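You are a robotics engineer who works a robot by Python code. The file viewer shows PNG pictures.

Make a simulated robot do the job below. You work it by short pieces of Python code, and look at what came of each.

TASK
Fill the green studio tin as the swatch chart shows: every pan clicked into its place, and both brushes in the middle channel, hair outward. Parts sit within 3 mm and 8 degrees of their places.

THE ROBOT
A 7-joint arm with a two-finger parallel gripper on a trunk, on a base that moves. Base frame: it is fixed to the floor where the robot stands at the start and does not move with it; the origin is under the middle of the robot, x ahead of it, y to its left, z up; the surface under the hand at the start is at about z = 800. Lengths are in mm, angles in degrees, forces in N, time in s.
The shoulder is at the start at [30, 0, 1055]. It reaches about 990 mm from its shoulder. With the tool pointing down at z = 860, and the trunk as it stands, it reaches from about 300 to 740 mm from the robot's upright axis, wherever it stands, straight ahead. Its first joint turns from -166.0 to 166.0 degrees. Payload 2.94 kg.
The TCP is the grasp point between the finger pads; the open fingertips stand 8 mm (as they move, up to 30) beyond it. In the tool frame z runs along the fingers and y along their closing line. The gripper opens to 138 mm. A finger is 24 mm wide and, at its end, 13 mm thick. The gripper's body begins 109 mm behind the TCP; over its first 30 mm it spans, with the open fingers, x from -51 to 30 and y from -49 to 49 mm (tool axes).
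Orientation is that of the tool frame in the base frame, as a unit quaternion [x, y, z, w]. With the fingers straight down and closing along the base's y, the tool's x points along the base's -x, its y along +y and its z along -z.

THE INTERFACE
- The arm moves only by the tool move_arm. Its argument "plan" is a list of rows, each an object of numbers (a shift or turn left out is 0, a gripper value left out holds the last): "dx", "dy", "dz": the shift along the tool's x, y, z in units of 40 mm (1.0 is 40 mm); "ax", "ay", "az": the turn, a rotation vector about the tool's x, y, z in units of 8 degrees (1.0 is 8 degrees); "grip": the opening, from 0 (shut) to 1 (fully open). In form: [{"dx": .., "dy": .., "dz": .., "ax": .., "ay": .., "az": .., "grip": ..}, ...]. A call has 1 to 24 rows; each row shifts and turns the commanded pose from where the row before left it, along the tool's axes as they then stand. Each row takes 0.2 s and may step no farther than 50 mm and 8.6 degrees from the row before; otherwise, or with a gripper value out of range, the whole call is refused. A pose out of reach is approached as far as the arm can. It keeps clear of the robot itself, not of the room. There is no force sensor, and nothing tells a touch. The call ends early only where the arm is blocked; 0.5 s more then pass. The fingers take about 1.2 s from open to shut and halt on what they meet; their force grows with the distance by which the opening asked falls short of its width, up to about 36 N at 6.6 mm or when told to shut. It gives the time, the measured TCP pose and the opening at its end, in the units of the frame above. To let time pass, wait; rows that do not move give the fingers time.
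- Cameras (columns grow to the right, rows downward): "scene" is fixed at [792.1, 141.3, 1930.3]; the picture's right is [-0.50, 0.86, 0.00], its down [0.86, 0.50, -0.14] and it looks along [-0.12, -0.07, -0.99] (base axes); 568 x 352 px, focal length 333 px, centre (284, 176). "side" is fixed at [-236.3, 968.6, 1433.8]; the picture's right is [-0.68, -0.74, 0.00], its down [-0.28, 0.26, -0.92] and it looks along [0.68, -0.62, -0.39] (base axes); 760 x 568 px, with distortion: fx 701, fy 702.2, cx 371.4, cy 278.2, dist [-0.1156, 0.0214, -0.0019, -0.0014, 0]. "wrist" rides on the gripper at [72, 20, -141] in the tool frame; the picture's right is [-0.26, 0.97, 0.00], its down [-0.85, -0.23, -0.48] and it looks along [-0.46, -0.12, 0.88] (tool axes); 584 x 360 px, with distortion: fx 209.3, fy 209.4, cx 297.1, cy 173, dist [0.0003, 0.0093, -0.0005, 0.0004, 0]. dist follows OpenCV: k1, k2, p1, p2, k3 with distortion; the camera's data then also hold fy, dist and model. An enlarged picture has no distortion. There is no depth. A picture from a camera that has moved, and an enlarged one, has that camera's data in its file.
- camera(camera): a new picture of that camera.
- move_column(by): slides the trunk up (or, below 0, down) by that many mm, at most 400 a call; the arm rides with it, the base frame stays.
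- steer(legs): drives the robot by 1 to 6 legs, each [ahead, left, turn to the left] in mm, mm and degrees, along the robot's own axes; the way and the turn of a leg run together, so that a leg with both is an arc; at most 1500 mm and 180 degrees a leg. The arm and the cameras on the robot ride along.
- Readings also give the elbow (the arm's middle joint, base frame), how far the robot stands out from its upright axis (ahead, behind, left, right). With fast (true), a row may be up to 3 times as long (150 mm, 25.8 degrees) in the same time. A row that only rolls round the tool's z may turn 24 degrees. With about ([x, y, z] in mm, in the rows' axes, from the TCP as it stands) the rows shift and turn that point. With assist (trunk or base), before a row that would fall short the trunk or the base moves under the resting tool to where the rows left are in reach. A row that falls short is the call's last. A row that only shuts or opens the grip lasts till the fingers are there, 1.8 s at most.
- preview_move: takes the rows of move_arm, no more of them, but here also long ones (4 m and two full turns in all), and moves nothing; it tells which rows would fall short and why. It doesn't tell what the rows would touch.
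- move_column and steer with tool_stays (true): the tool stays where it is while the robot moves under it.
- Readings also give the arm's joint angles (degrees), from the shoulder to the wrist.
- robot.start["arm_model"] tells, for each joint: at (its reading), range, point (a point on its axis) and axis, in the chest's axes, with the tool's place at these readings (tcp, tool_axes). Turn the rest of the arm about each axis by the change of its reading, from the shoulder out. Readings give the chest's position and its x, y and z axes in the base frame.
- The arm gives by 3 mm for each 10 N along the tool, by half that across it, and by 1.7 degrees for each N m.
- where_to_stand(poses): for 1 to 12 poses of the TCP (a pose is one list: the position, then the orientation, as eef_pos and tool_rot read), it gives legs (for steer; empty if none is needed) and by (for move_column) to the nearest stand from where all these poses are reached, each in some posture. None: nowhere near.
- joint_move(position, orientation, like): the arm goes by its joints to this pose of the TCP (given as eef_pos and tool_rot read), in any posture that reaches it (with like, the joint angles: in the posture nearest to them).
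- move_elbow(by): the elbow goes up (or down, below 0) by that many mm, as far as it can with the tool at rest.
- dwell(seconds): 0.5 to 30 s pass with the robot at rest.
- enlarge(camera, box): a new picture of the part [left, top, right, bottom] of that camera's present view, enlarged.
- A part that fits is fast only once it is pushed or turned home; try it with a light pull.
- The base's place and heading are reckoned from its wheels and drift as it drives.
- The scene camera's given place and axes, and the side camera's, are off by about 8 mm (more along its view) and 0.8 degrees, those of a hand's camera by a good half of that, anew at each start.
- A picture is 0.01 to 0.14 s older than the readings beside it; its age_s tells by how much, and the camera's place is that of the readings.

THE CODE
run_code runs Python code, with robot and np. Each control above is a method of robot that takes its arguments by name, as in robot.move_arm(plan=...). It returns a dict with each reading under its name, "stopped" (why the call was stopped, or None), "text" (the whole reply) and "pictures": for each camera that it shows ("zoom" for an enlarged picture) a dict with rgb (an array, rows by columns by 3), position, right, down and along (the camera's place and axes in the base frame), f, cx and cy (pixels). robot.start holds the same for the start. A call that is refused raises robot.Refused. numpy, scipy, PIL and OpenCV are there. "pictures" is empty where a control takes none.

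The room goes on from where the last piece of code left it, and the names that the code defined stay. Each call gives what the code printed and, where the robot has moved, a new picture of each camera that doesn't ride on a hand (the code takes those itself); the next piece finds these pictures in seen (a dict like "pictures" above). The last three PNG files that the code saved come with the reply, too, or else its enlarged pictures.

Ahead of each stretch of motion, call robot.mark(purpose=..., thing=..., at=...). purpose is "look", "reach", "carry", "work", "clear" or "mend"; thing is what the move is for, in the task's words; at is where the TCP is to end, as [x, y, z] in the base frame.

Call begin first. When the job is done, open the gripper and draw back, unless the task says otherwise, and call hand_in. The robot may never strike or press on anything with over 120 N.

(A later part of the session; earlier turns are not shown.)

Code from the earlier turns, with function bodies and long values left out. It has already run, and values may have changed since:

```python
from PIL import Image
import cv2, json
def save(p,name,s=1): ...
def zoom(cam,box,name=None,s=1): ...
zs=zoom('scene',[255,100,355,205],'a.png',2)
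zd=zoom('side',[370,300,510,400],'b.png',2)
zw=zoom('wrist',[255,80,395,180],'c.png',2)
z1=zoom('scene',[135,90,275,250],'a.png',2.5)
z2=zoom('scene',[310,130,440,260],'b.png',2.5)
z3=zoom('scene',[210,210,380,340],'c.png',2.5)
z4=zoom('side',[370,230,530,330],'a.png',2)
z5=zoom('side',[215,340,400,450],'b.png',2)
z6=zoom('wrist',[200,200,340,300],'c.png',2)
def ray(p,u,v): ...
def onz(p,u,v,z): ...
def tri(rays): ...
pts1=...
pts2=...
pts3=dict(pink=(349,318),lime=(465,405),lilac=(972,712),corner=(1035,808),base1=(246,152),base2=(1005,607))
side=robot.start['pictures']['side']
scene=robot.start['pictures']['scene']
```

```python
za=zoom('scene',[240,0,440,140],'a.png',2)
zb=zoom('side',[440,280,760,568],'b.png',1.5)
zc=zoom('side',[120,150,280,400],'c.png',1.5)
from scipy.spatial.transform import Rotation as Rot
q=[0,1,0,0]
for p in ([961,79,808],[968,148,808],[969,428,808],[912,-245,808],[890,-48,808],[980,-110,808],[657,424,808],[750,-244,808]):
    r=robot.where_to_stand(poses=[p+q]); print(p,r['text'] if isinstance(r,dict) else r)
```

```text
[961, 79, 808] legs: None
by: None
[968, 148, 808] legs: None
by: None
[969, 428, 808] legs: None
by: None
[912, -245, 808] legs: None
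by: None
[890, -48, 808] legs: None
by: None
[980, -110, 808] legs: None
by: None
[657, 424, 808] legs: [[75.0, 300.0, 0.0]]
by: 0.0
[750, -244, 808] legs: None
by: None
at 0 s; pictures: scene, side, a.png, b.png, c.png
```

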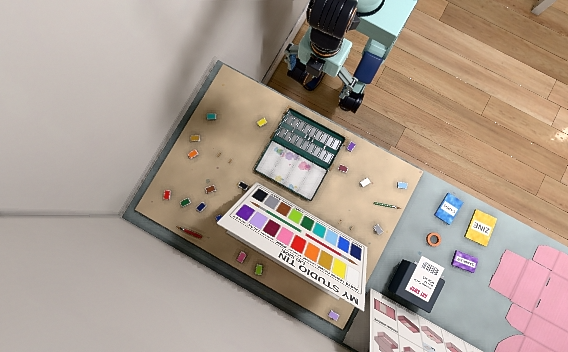

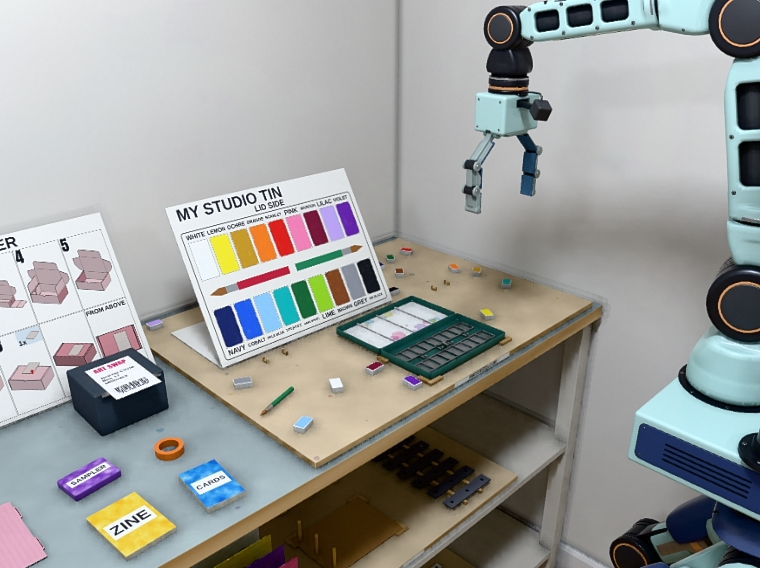

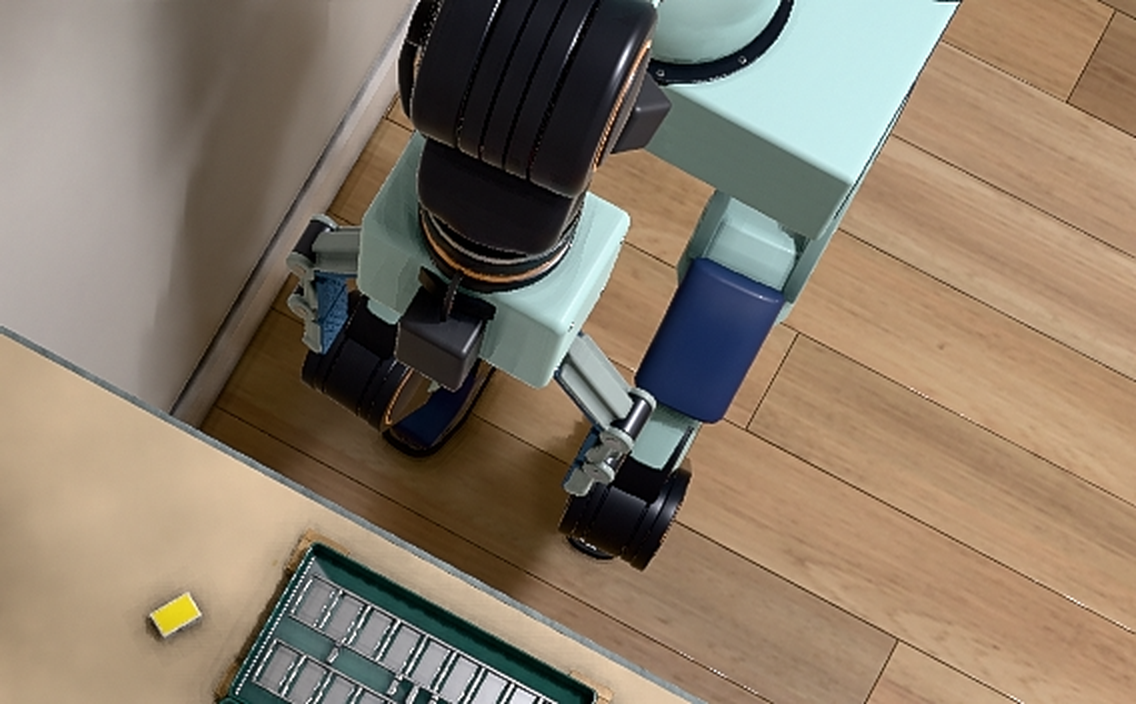

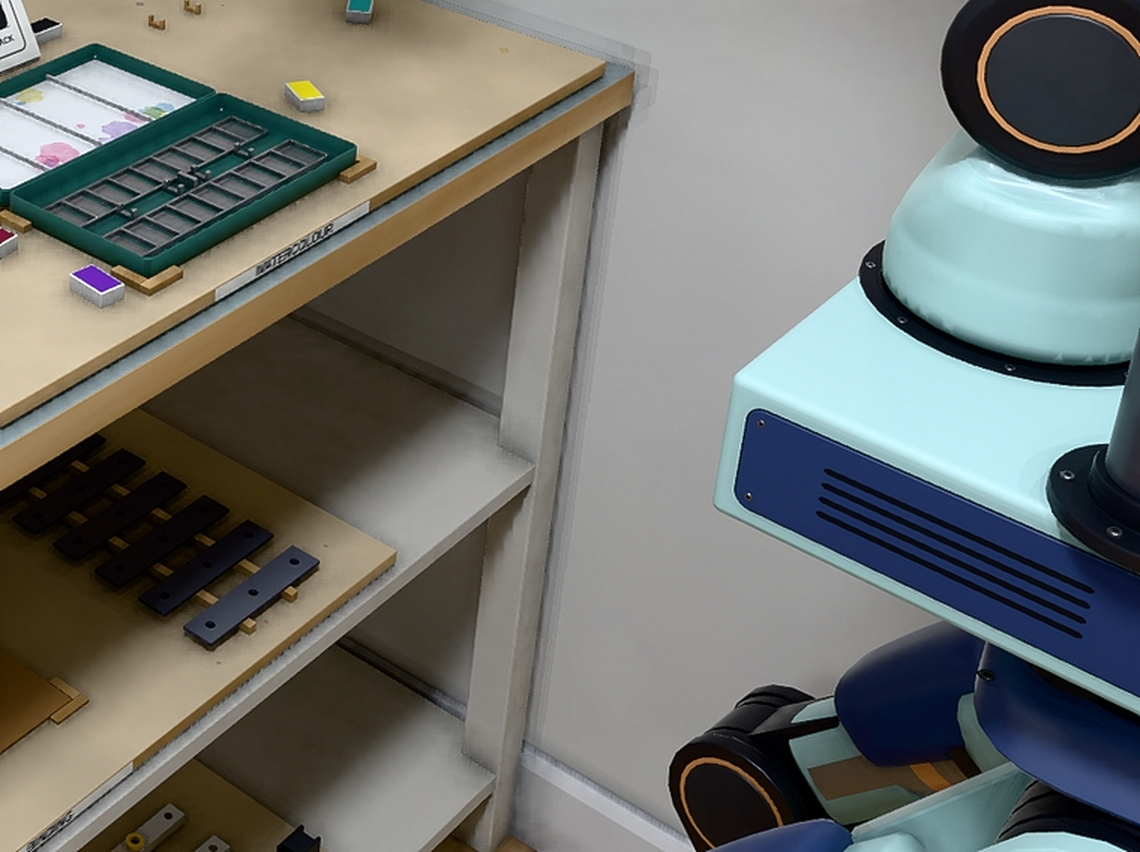

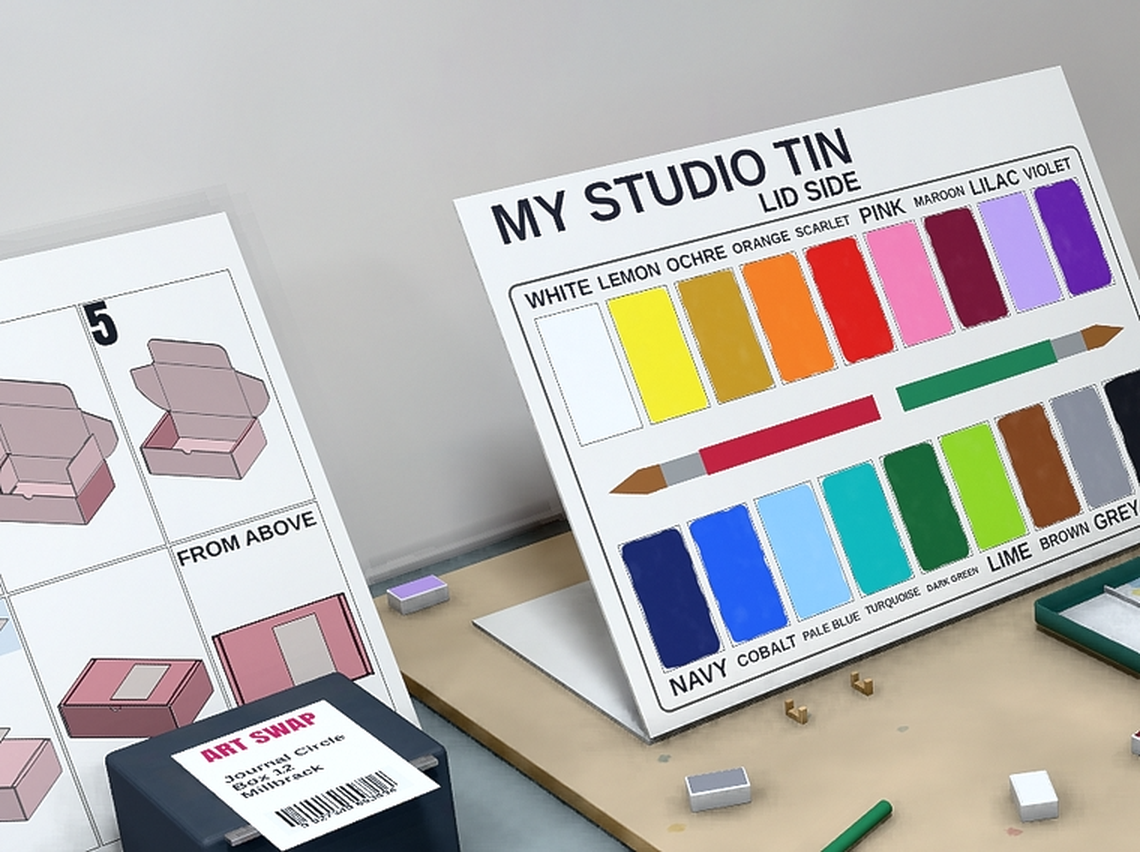

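```python
from scipy.optimize import least_squares
from scipy import ndimage as ndi
import time
def Rof(p): 
    M=np.array([p['right'],p['down'],p['along']],float).T
    U,_,Vt=np.linalg.svd(M); return U@Vt
def proj(p,X):
    X=np.atleast_2d(np.array(X,float)); c=(X-np.array(p['position']))@Rof(p)
    x=c[:,0]/c[:,2]; y=c[:,1]/c[:,2]
    if p.get('dist') is not None:
        k1,k2,p1,p2,k3=p['dist']; r2=x*x+y*y; s=1+k1*r2+k2*r2*r2+k3*r2**3
        x,y=x*s+2*p1*x*y+p2*(r2+2*x*x), y*s+p1*(r2+2*y*y)+2*p2*x*y
    return np.c_[p['f']*x+p['cx'],p.get('fy',p['f'])*y+p['cy']]
SZ={'scene':(568,352),'side':(760,568),'wrist':(584,360)}
def zoom_at(cam,uv,mag=6):
    W,H=SZ[cam]; w=W/mag; h=H/mag
    l=np.clip(uv[0]-w/2,0,W-w); t=np.clip(uv[1]-h/2,0,H-h)
    return zoom(cam,[l,t,l+w,t+h])
def paint_quad(p,uv,rad,thr=0.5,dbg=None):
    """quadrilateral of the paint whose middle is near uv"""
    img=p['rgb'].astype(np.float32)
    u0,v0=int(round(uv[0])),int(round(uv[1]))
    l=max(0,u0-rad);t=max(0,v0-rad);r=min(img.shape[1],u0+rad);b=min(img.shape[0],v0+rad)
    c=img[t:b,l:r]; S=4
    c=cv2.resize(c,None,fx=S,fy=S,interpolation=cv2.INTER_CUBIC)
    cu,cv=int((uv[0]-l+.5)*S),int((uv[1]-t+.5)*S)
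    col=np.median(c[cv-8:cv+9,cu-8:cu+9].reshape(-1,3),0)
    d=np.linalg.norm(c-col,axis=2)
    D=np.linalg.norm(col-np.array([215,215,215]))
    m=d<max(14,min(60,thr*D*0.8))
    m=ndi.binary_opening(m,iterations=3)
    lab,_=ndi.label(m); m=ndi.binary_fill_holes(lab==lab[cv,cu])
    cn=max(cv2.findContours(m.astype(np.uint8),cv2.RETR_EXTERNAL,cv2.CHAIN_APPROX_NONE)[0],key=len)
    hull=cv2.convexHull(cn); per=cv2.arcLength(hull,True)
    for e in np.arange(0.01,0.2,0.005):
        q=cv2.approxPolyDP(hull,e*per,True)
        if len(q)<=4: break
    if len(q)!=4: return None
    q=q[:,0].astype(float); P=cn[:,0].astype(float)
    for it in range(3):
        L=[]
        for i in range(4):
            a,bb=q[i],q[(i+1)%4]; tt=(bb-a); ln=np.linalg.norm(tt); tt/=ln; n=np.array([-tt[1],tt[0]])
            s=(P-a)@tt/ln; dd=np.abs((P-a)@n)
            sel=(s>0.12)&(s<0.88)&(dd<max(8,0.06*ln))
            if sel.sum()<5: return None
            Q=P[sel]; mu=Q.mean(0); _,_,Vt=np.linalg.svd(Q-mu,full_matrices=False); nn=Vt[1]; L.append((nn,nn@mu))
        q=np.array([np.linalg.solve(np.array([L[i-1][0],L[i][0]]),np.array([L[i-1][1],L[i][1]])) for i in range(4)])
    if dbg is not None:
        o=np.clip(c,0,255).astype(np.uint8).copy(); cv2.polylines(o,[np.round(q).astype(np.int32)],True,(255,0,255),1); dbg.append(cv2.resize(o,(240,240)))
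    return (q+.5)/S-.5+np.array([l,t])
def sheet(ims,name,n=6):
    while len(ims)%n: ims=ims+[np.zeros_like(ims[0])]
    Image.fromarray(np.vstack([np.hstack(ims[i:i+n]) for i in range(0,len(ims),n)])).save(name)
def to_full(full,z,u,v):
    o,d=ray(z,u,v); return proj(full,o+d*1000)[0]
wrist0=robot.camera(camera='wrist')['pictures']['wrist']
seeds={'scene':{},'side':{},'wrist':{}}
for z,pts in ((z1,pts1),(z2,pts2),(z3,pts3)):
    for k,(u,v) in pts.items():
        if k in 'turq lemon ochre orange brown black scarlet dgreen navy violet maroon white pblue grey pink lime lilac'.split(): seeds['scene'][k]=ray(z,u/2.5,v/2.5)
for z,s,pts in ((z4,2,dict(scarlet=(343,280),dgreen=(190,349),brown=(275,479),orange=(794,439),ochre=(1007,469),turq=(1292,582),lemon=(1104,872))),(z5,2,dict(grey=(233,445),pblue=(730,784),maroon=(1310,323))),(zd,2,dict(violet=(456,889))),(zc,1.5,dict(lilac=(417,587)))):
    for k,(u,v) in pts.items(): seeds['side'][k]=ray(z,u/s,v/s)
for z,s,pts in ((z6,2,dict(ochre=(224,215),orange=(328,294),brown=(650,367),black=(817,212),scarlet=(465,544),dgreen=(597,508),navy=(704,470),cobalt=(877,444))),(zw,2,dict(lemon=(92,618),violet=(1023,122))),(wrist0,2,dict(pblue=(1001,163),grey=(971,319)))):
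    for k,(u,v) in pts.items(): seeds['wrist'][k]=ray(z,u/s,v/s)
FULL={'scene':scene,'side':side,'wrist':wrist0}
OBS={}
for cam,nm in (('scene','a.png'),('side','b.png'),('wrist','c.png')):
    dbg=[]
    for k,(o,d) in seeds[cam].items():
        if k=='white': continue
        X=o+d*1000; z=zoom_at(cam,proj(FULL[cam],X)[0]); uv=proj(z,X)[0]
        q=paint_quad(z,uv,{'scene':45,'side':75,'wrist':75}[cam],dbg=dbg)
        if q is None: print('fail',cam,k); continue
        OBS[cam,k]=(z,q)
    sheet(dbg,nm)
```

```text
at 0 s; pictures: a.png, b.png, c.png
```

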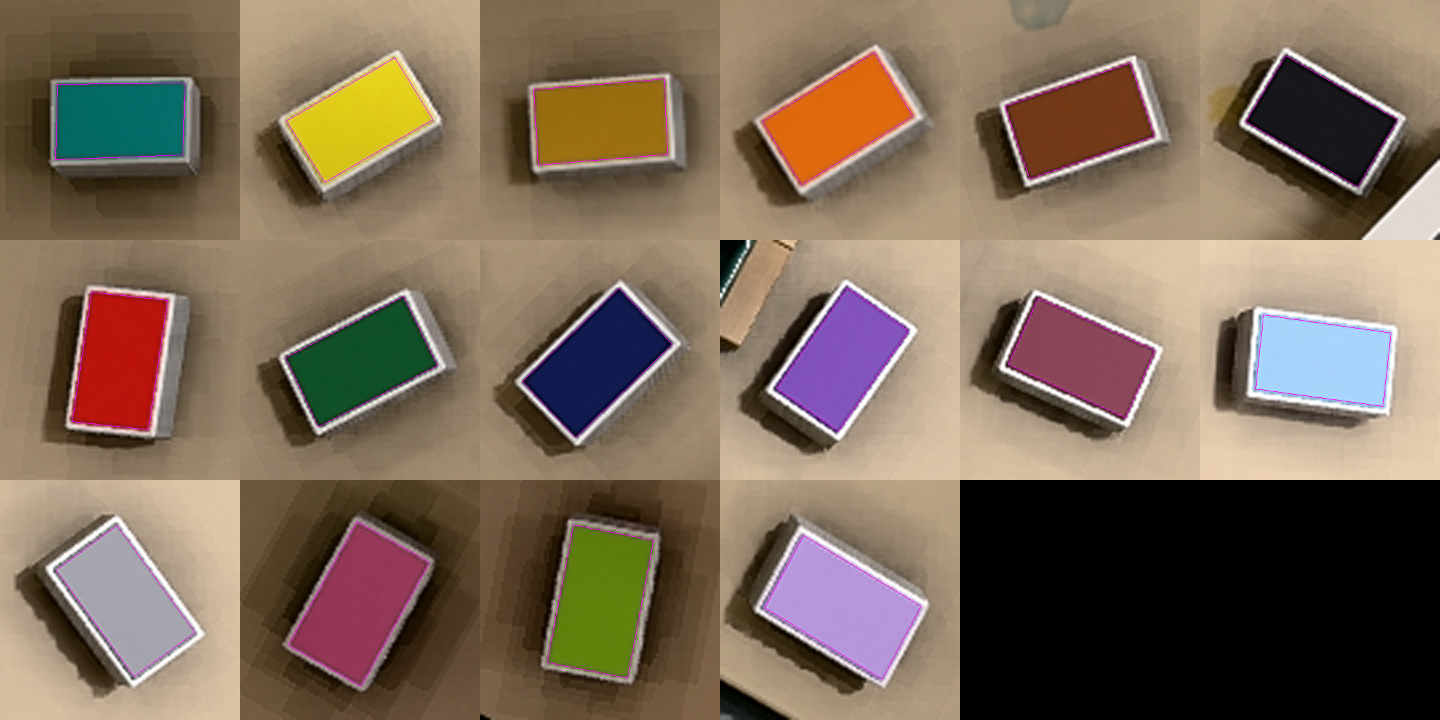

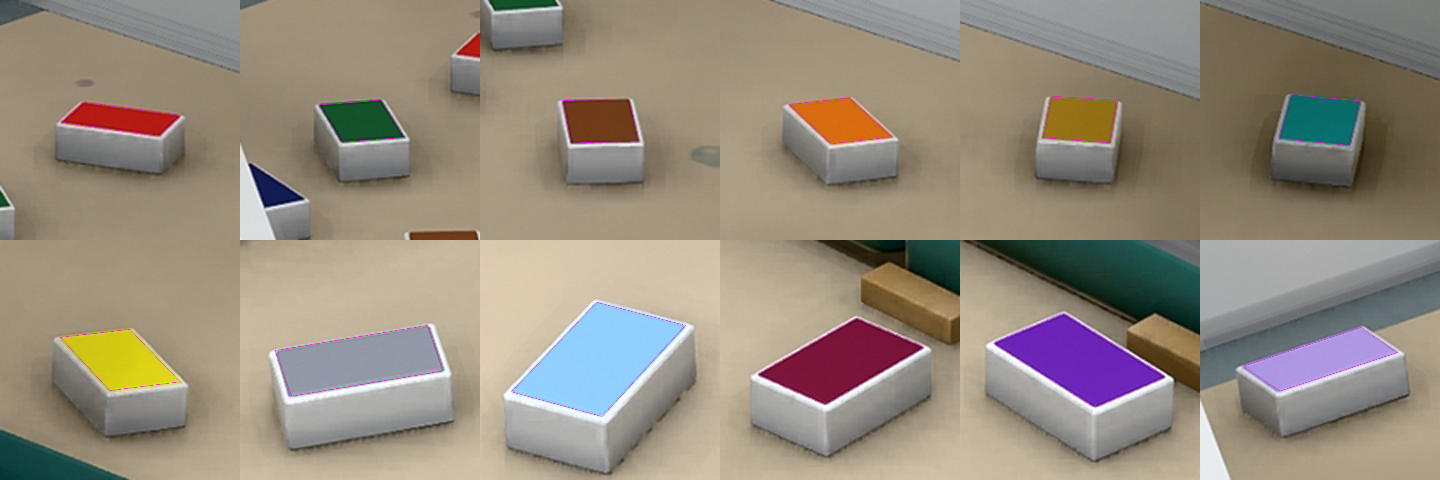

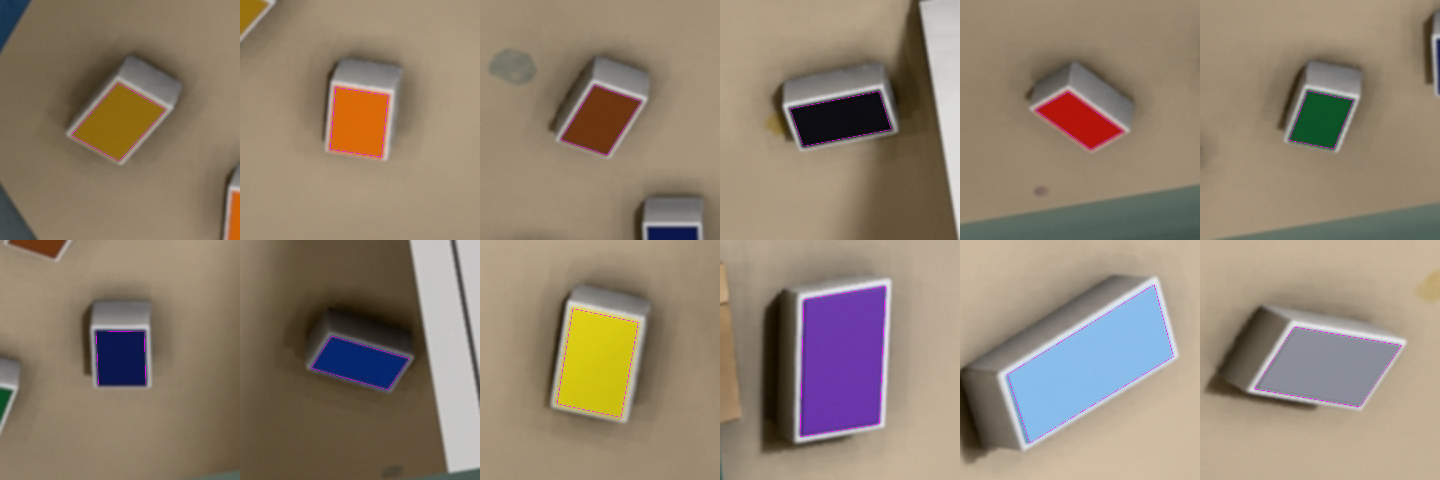

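```python
def corr(p,dl):
    """picture with its camera corrected: dl = rotvec (deg, camera axes), shift (mm, camera axes)"""
    R=Rof(p); R2=R@Rot.from_rotvec(np.radians(dl[:3])).as_matrix()
    q=dict(p); q['position']=np.array(p['position'])+R@dl[3:6]; q['right'],q['down'],q['along']=R2.T
    return q
def rect(x,y,yaw,z,L,W):
    c,s=np.cos(np.radians(yaw)),np.sin(np.radians(yaw))
    return np.array([[x+a*L/2*c-b*W/2*s,y+a*L/2*s+b*W/2*c,z] for a,b in ((1,1),(-1,1),(-1,-1),(1,-1))])
def quadpose(p,q,z):
    P=np.array([onz(p,u,v,z) for u,v in q]); c=P.mean(0)
    e1=(P[0]-P[1]+P[3]-P[2])/2; e2=(P[0]-P[3]+P[1]-P[2])/2
    if np.linalg.norm(e1)<np.linalg.norm(e2): e1,e2=e2,e1
    a1=np.degrees(np.arctan2(e1[1],e1[0])); a2=np.degrees(np.arctan2(e2[1],e2[0]))+90
    d=(a2-a1+90)%180-90
    yaw=(a1+0.3*d+90)%180-90
    return c[0],c[1],yaw,np.linalg.norm(e1),np.linalg.norm(e2)
def order(p,q,pose,z):
    P=np.array([onz(p,u,v,z) for u,v in q]); P-=P.mean(0); M=rect(0,0,pose[2],0,28,17)
    return q[[int(np.argmin(np.linalg.norm(P-m,axis=1))) for m in M]]
names=sorted({k for _,k in OBS})
pose0={}
for k in names:
    cam='scene' if ('scene',k) in OBS else 'wrist'
    pose0[k]=quadpose(*OBS[cam,k],812)[:3]
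O=[(cam,k,z,order(z,q,pose0[k],812)) for (cam,k),(z,q) in OBS.items()]
cams=['scene','side','wrist']
def unpack(x):
    return {c:x[6*i:6*i+6] for i,c in enumerate(cams)},x[18],x[19],x[20],{k:x[21+3*i:24+3*i] for i,k in enumerate(names)}
def res(x):
    D,zt,L,W,P=unpack(x); r=[]
    for cam,k,z,q in O:
        e=proj(corr(z,D[cam]),rect(*P[k],zt,L,W))-q
        m=e.mean(0); r+=list(m/0.3)+list((e-m).ravel()/1.0)
    for c,(sa,sp) in zip(cams,((.5,6),(.5,6),(.28,3))):
        r+=list(D[c][:3]/sa)+list(D[c][3:]/sp)
    return np.array(r)
x0=np.r_[np.zeros(18),812,28,17,np.concatenate([pose0[k] for k in names])]
s=least_squares(res,x0); D,zt,L,W,P=unpack(s.x)
np.set_printoptions(precision=2,suppress=True,linewidth=160)
cov=np.linalg.inv(s.jac.T@s.jac); sd=np.sqrt(np.diag(cov))
print(D,zt,L,W,s.cost,len(s.fun),sd[:24])
for k in names: print(k,P[k])
for cam,k,z,q in O: print(cam,k,(proj(corr(z,D[cam]),rect(*P[k],zt,L,W))-q).mean(0),end='; ')
```

```text
{'scene': array([-0.7 , -0.11, -0.04, -6.72,  1.67,  4.8 ]), 'side': array([ 0.08,  0.44,  0.47, -1.73,  1.37, -1.09]), 'wrist': array([ 0.03, -0.08, -0.41,  0.44, -0.39, -1.87])} 810.3423922770992 27.494632554058402 16.4048627717049 42.77363361505866 418 [0.07 0.08 0.18 3.25 3.13 3.69 0.01 0.17 0.07 3.89 2.93 4.85 0.03 0.09 0.16 2.58 2.49 2.58 3.73 0.15 0.11 3.36 3.11 0.74]
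black [773.66 -38.18 -89.86]
brown [ 839.94 -127.46  -40.57]
cobalt [910.99 -46.28  52.8 ]
dgreen [ 919.73 -176.6   -32.19]
grey [673.89 423.42  65.48]
lemon [553.66 -95.54 -28.84]
lilac [986.02 428.54  90.01]
lime [984.45 148.18  19.62]
maroon [554.   224.03 -84.72]
navy [ 906.16 -123.05  -14.95]
ochre [ 717.16 -265.14  -55.05]
orange [ 767.51 -242.23  -27.01]
pblue [503.68 424.25 -67.63]
pink [978.2   78.68   1.3 ]
scarlet [ 928.59 -243.38   23.99]
turq [ 623.66 -257.26  -58.85]
violet [473.76 211.01  -5.48]
scene turq [ 0.02 -0.06]; scene lemon [0.26 0.19]; scene ochre [-0.18  0.08]; scene orange [0.03 0.19]; scene brown [0.07 0.04]; scene black [0.11 0.  ]; scene scarlet [-0.07 -0.3 ]; scene dgreen [-0.02  0.  ]; scene navy [-0.07  0.08]; scene violet [-0.11 -0.01]; scene maroon [-0.02 -0.17]; scene pblue [ 0.11 -0.07]; scene grey [-0.06  0.02]; scene pink [-0.  0.]; scene lime [-0.  0.]; scene lilac [-0.06 -0.01]; side scarlet [-0.24 -0.05]; side dgreen [ 0.07 -0.08]; side brown [ 0.06 -0.19]; side orange [0.09 0.1 ]; side ochre [0.07 0.3 ]; side turq [-0.03 -0.03]; side lemon [0.07 0.02]; side grey [ 0.08 -0.12]; side pblue [-0.03  0.28]; side maroon [-0.09 -0.03]; side violet [-0.04 -0.25]; side lilac [-0.02  0.07]; wrist ochre [ 0.06 -0.01]; wrist orange [-0.06  0.02]; wrist brown [ 0.05 -0.03]; wrist black [-0.07  0.09]; wrist scarlet [-0.   -0.03]; wrist dgreen [ 0.1 -0. ]; wrist navy [-0.01 -0.15]; wrist cobalt [ 0. -0.]; wrist lemon [-0.15  0.13]; wrist violet [ 0.09 -0.18]; wrist pblue [-0.14  0.15]; wrist grey [ 0.16 -0.02];
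at 0 s; pictures: none, as the robot has not moved
```

```python
def C(p,cam): return corr(p,D[cam])
def ortho(p,x0,x1,y0,y1,z,res=0.2,grid=10):
    """top view: up = +x, left = +y"""
    xs=np.arange(x1,x0,-res); ys=np.arange(y1,y0,-res)
    X,Y=np.meshgrid(xs,ys,indexing='ij')
    uv=proj(p,np.c_[X.ravel(),Y.ravel(),np.full(X.size,z)]).astype(np.float32)
    im=cv2.remap(p['rgb'],uv[:,0].reshape(X.shape),uv[:,1].reshape(X.shape),cv2.INTER_CUBIC)
    if grid:
        for x in np.arange(np.ceil(x0/grid)*grid,x1,grid):
            r=int(round((x1-x)/res)); cv2.line(im,(0,r),(12,r),(255,0,0),1); cv2.putText(im,'%d'%x,(14,r+4),0,0.4,(255,0,0),1)
        for y in np.arange(np.ceil(y0/grid)*grid,y1,grid):
            c=int(round((y1-y)/res)); cv2.line(im,(c,0),(c,12),(255,0,0),1); cv2.putText(im,'%d'%y,(c-12,24),0,0.4,(255,0,0),1)
    return im
zw2=zoom('wrist',[262,88,382,178])
save(ortho(C(zw2,'wrist'),430,590,-60,200,806),'a.png')
save(ortho(C(zd,'side'),430,590,-60,200,806),'b.png')
save(ortho(C(zs,'scene'),430,590,-60,200,806),'c.png')
S=lambda z,u,v,s:ray(C(z,'scene'),u/s,v/s)
Dd=lambda z,u,v,s:ray(C(z,'side'),u/s,v/s)
Wr=lambda z,u,v,s:ray(C(z,'wrist'),u/s,v/s)
print('chart top R',tri([S(z3,180,88,2.5),Dd(zc,1061,66,1.5)]))
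print('chart top L',tri([S(z3,1177,687,2.5),Dd(zc,454,199,1.5)]))
print('chart bot L',tri([S(z3,1199,249,2.5),Dd(z5,72,342,2)]))
print('chart bot R',tri([S(z1,996,508,2.5),Dd(z4,209,757,2)]))
print('chart base L',tri([S(z3,1005,607,2.5),Dd(zc,473,622,1.5)]))
print('sign2 bot R',onz(C(z3,'scene'),1220/2.5,531/2.5,795))
print('board corners',onz(C(z1,'scene'),326/2.5,656/2.5,800),onz(C(z3,'scene'),1035/2.5,808/2.5,800),onz(C(z2,'scene'),1038/2.5,281/2.5,800))
print('table corner',onz(C(z1,'scene'),254/2.5,700/2.5,788),onz(C(zb,'side'),634/1.5,72/1.5,788))
print('rail corner',tri([Dd(zd,979,260,2),Wr(zw,300,604,2)]),tri([Dd(zd,1354,409,2),Wr(zw,213,356,2)]),tri([Dd(zd,1205,351,2),Wr(zw,247,459,2)]))
```

```text
chart top R (array([ 894.5 ,   -7.51, 1068.03]), [1.0, 1.0])
chart top L (array([ 895.71,  419.53, 1069.18]), [0.9, 0.9])
chart bot L (array([741.81, 419.8 , 805.23]), [0.3, 0.3])
chart bot R (array([740.57,  -4.73, 804.89]), [0.7, 0.7])
chart base L (array([936.31, 419.95, 802.18]), [0.3, 0.3])
sign2 bot R [853.97 494.78 795.  ]
board corners [1025.17 -312.45  800.  ] [1010.04  477.8   800.  ] [423.5  466.22 800.  ]
table corner [1072.53 -340.74  788.  ] [ 423.77 -344.66  788.  ]
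rail corner (array([566.47, -27.52, 807.21]), [0.5, 0.5]) (array([479.99, -29.22, 807.41]), [0.0, 0.0]) (array([514.2 , -29.39, 806.54]), [0.3, 0.3])
at 0 s; pictures: a.png, b.png, c.png
```

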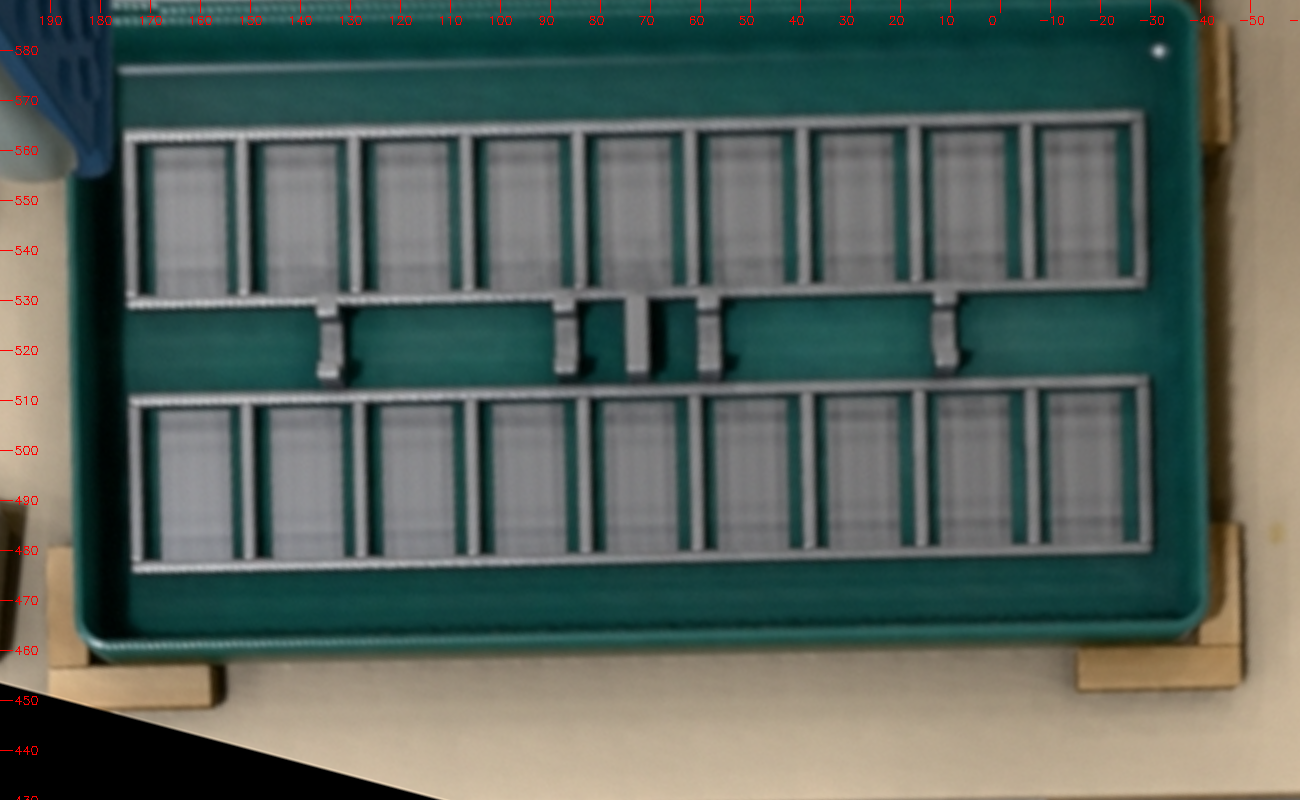

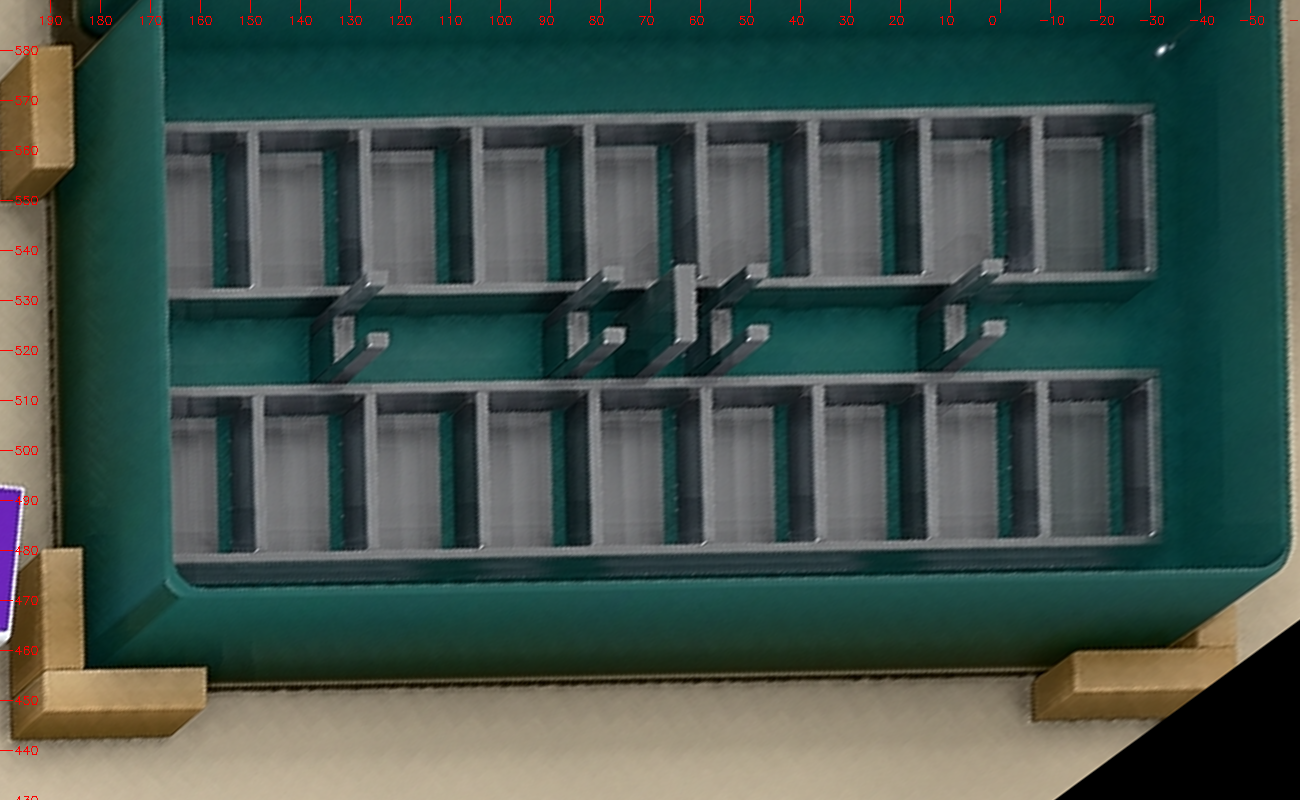

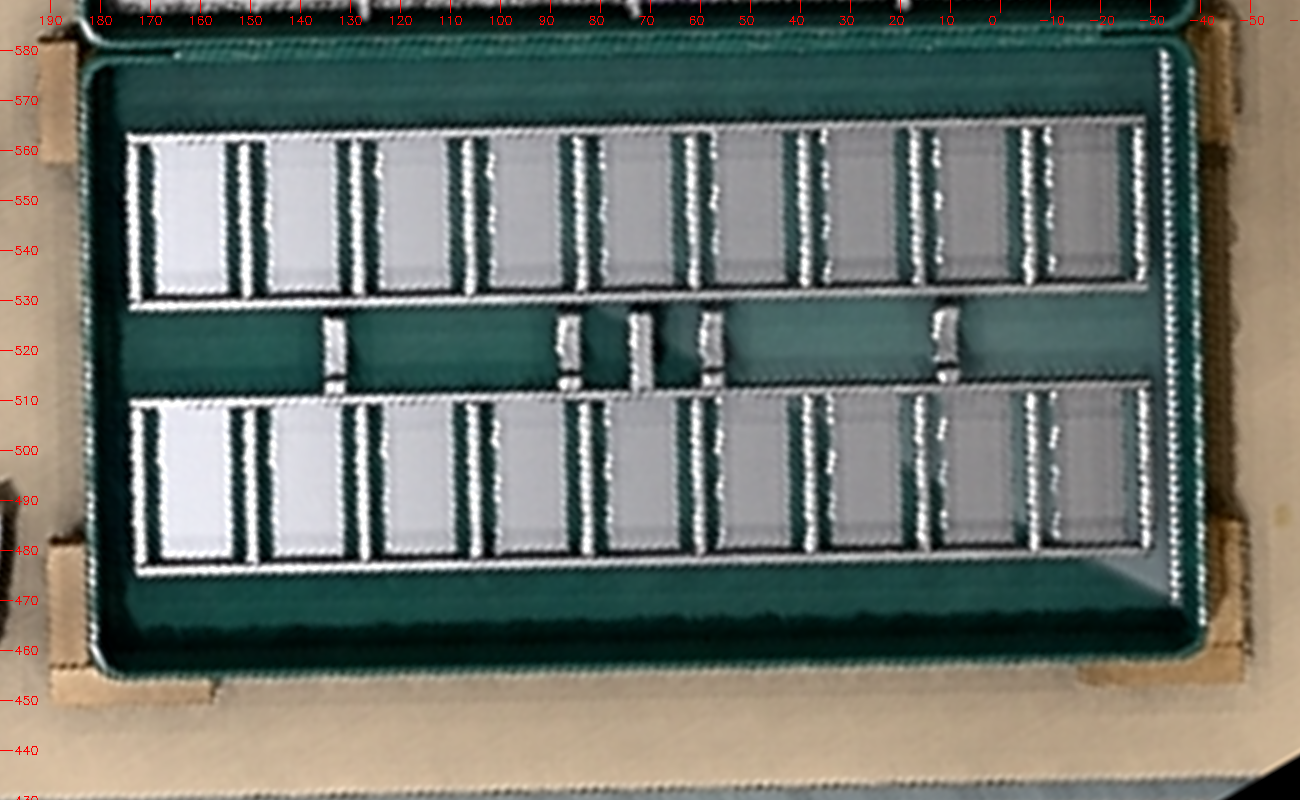

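```python
print('box FL top',tri([S(za,848,183,2),Dd(zb,737,378,1.5)]))
print('box FL bot',tri([S(za,820,236,2),Dd(zb,717,507,1.5)]))
print('R knee inner',tri([S(za,402,398,2),Dd(zb,722,795,1.5)]))
for x in (700,740,780,820,860,900,940,980):
  for z in (830,1000):
    r=robot.where_to_stand(poses=[[x,100,z]+q0]) if False else robot.where_to_stand(poses=[[x,100,z,0,1,0,0]])
    print(x,z,r['text'].replace('\n',' '))
zk=zoom('scene',[275,35,385,125],'a.png',2.5)
zk2=zoom('side',[560,440,760,568],'b.png',1.5)
zk3=zoom('wrist',[160,0,400,110],'c.png',2)
```

```text
box FL top (array([ 99.9 , 153.87, 892.62]), [0.4, 0.4])
box FL bot (array([ 96.6 , 157.22, 820.05]), [0.6, 0.6])
R knee inner (array([ 170.27, -104.82,  396.97]), [3.0, 3.0])
700 830 legs: [[75.0, 75.0, 0.0]] by: 0.0
700 1000 legs: [[75.0, 75.0, 0.0]] by: 100.0
740 830 legs: [[75.0, 75.0, 0.0]] by: 0.0
740 1000 legs: [[75.0, 75.0, 0.0]] by: 100.0
780 830 legs: [[75.0, 75.0, 0.0]] by: 0.0
780 1000 legs: None by: None
820 830 legs: None by: None
820 1000 legs: None by: None
860 830 legs: None by: None
860 1000 legs: None by: None
900 830 legs: None by: None
900 1000 legs: None by: None
940 830 legs: None by: None
940 1000 legs: None by: None
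980 830 legs: None by: None
980 1000 legs: None by: None
at 0 s; pictures: scene, side, a.png, b.png, c.png
```

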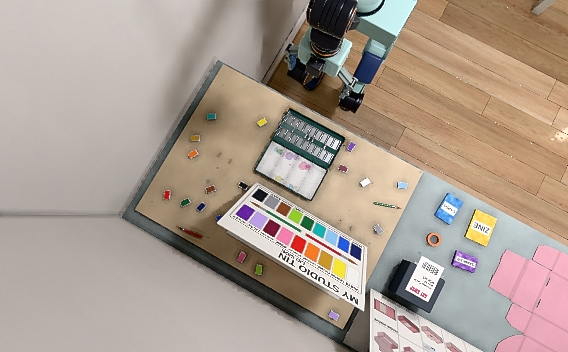

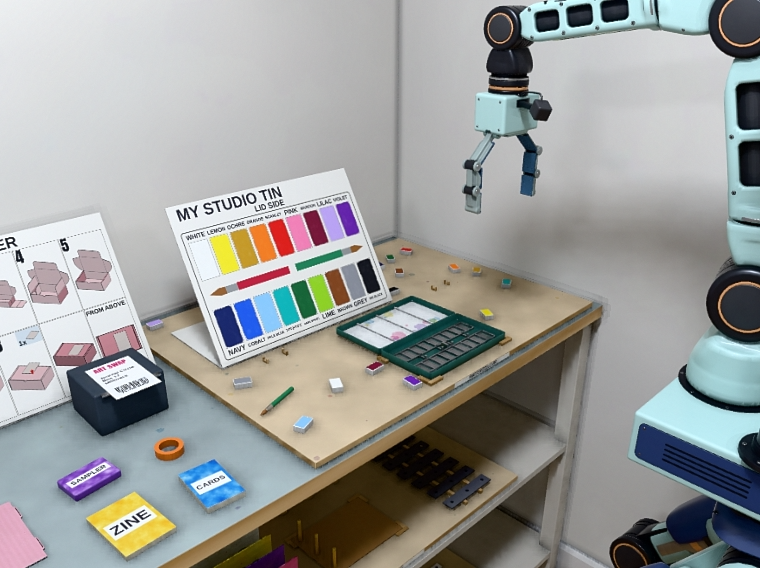

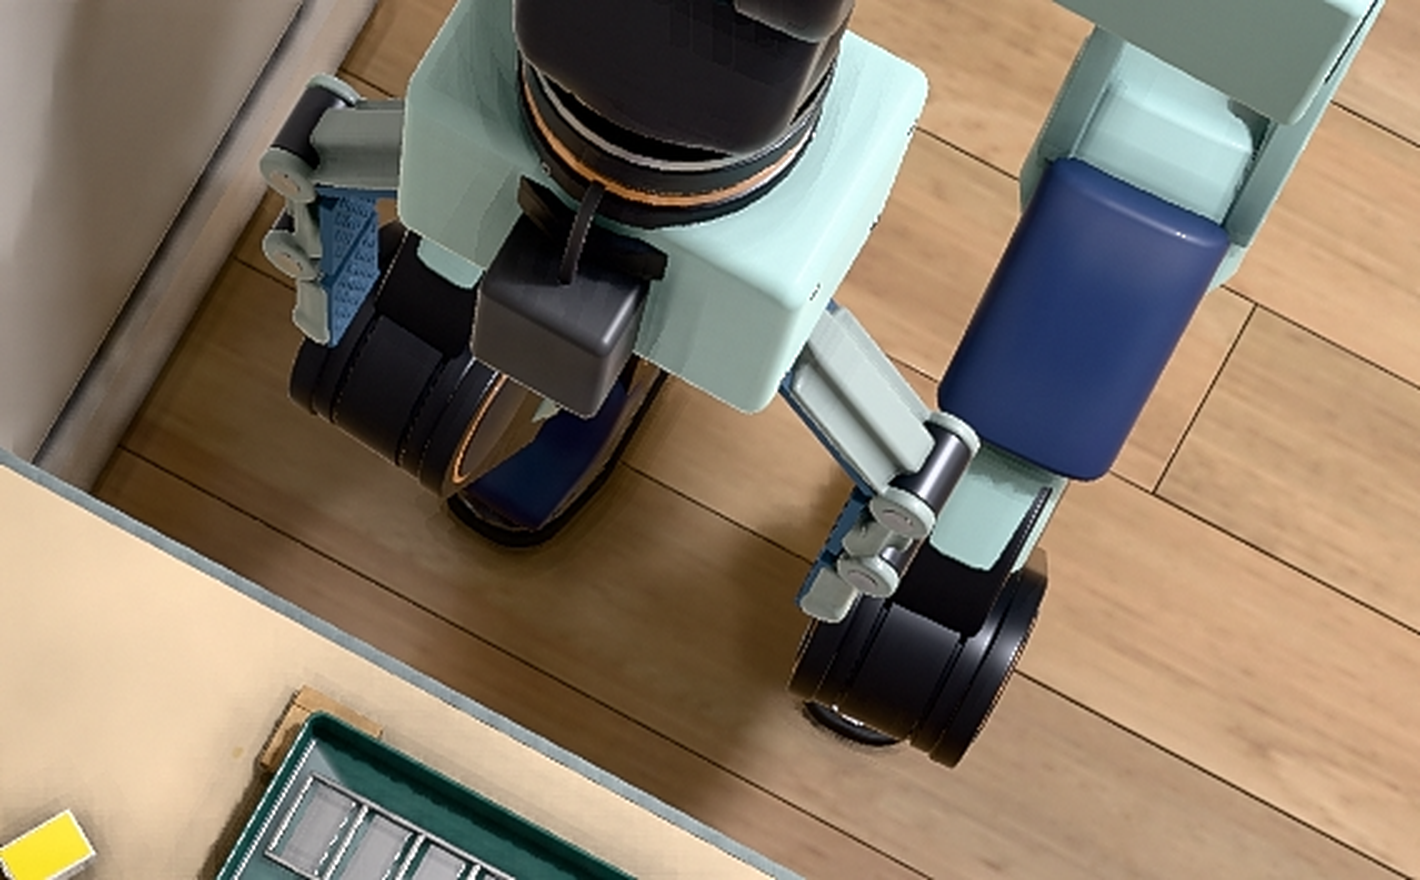

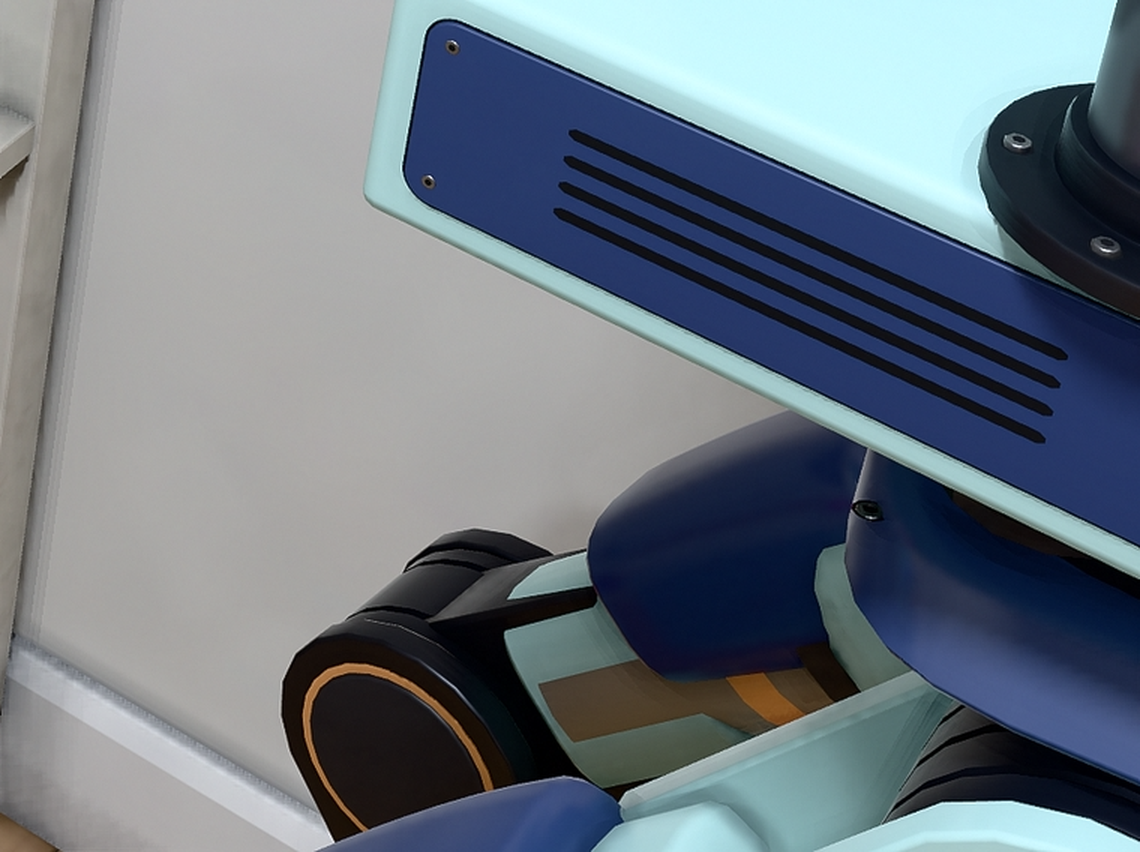

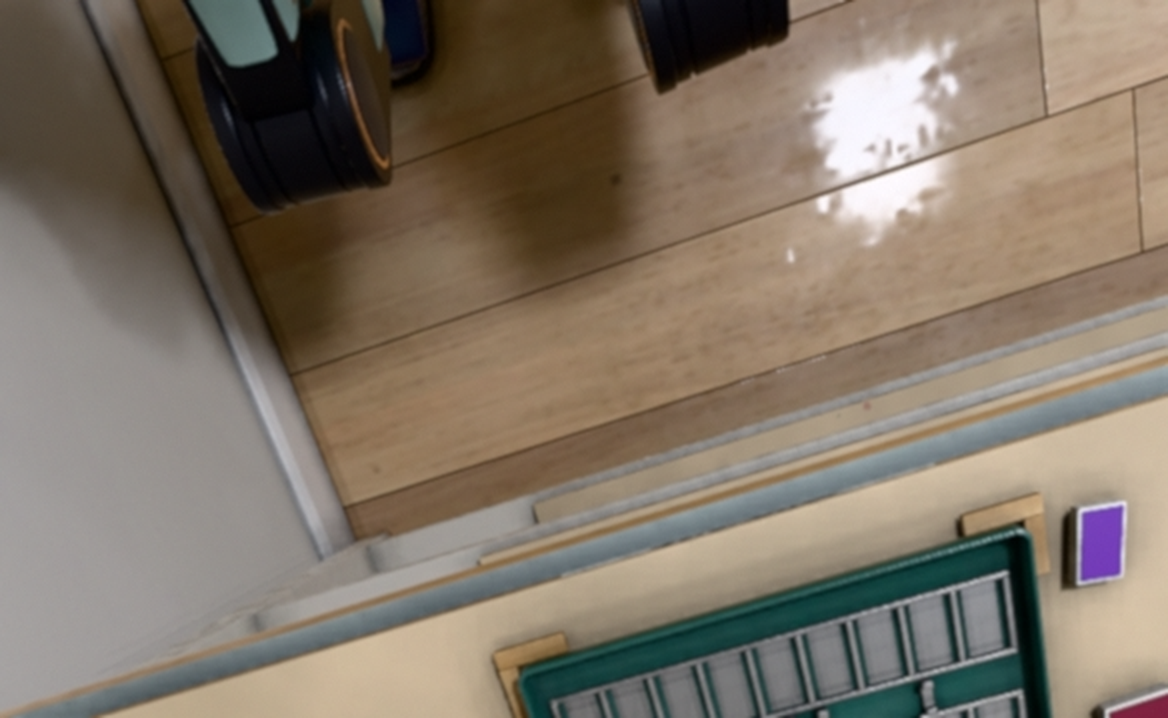

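```python
zc1=zoom('side',[415,330,475,375],'a.png',2)
zg=zoom('side',[430,0,600,225],'b.png',2)
zs2=zoom('scene',[340,250,500,352],'c.png',2.5)
```

```text
at 0 s; pictures: a.png, b.png, c.png
```

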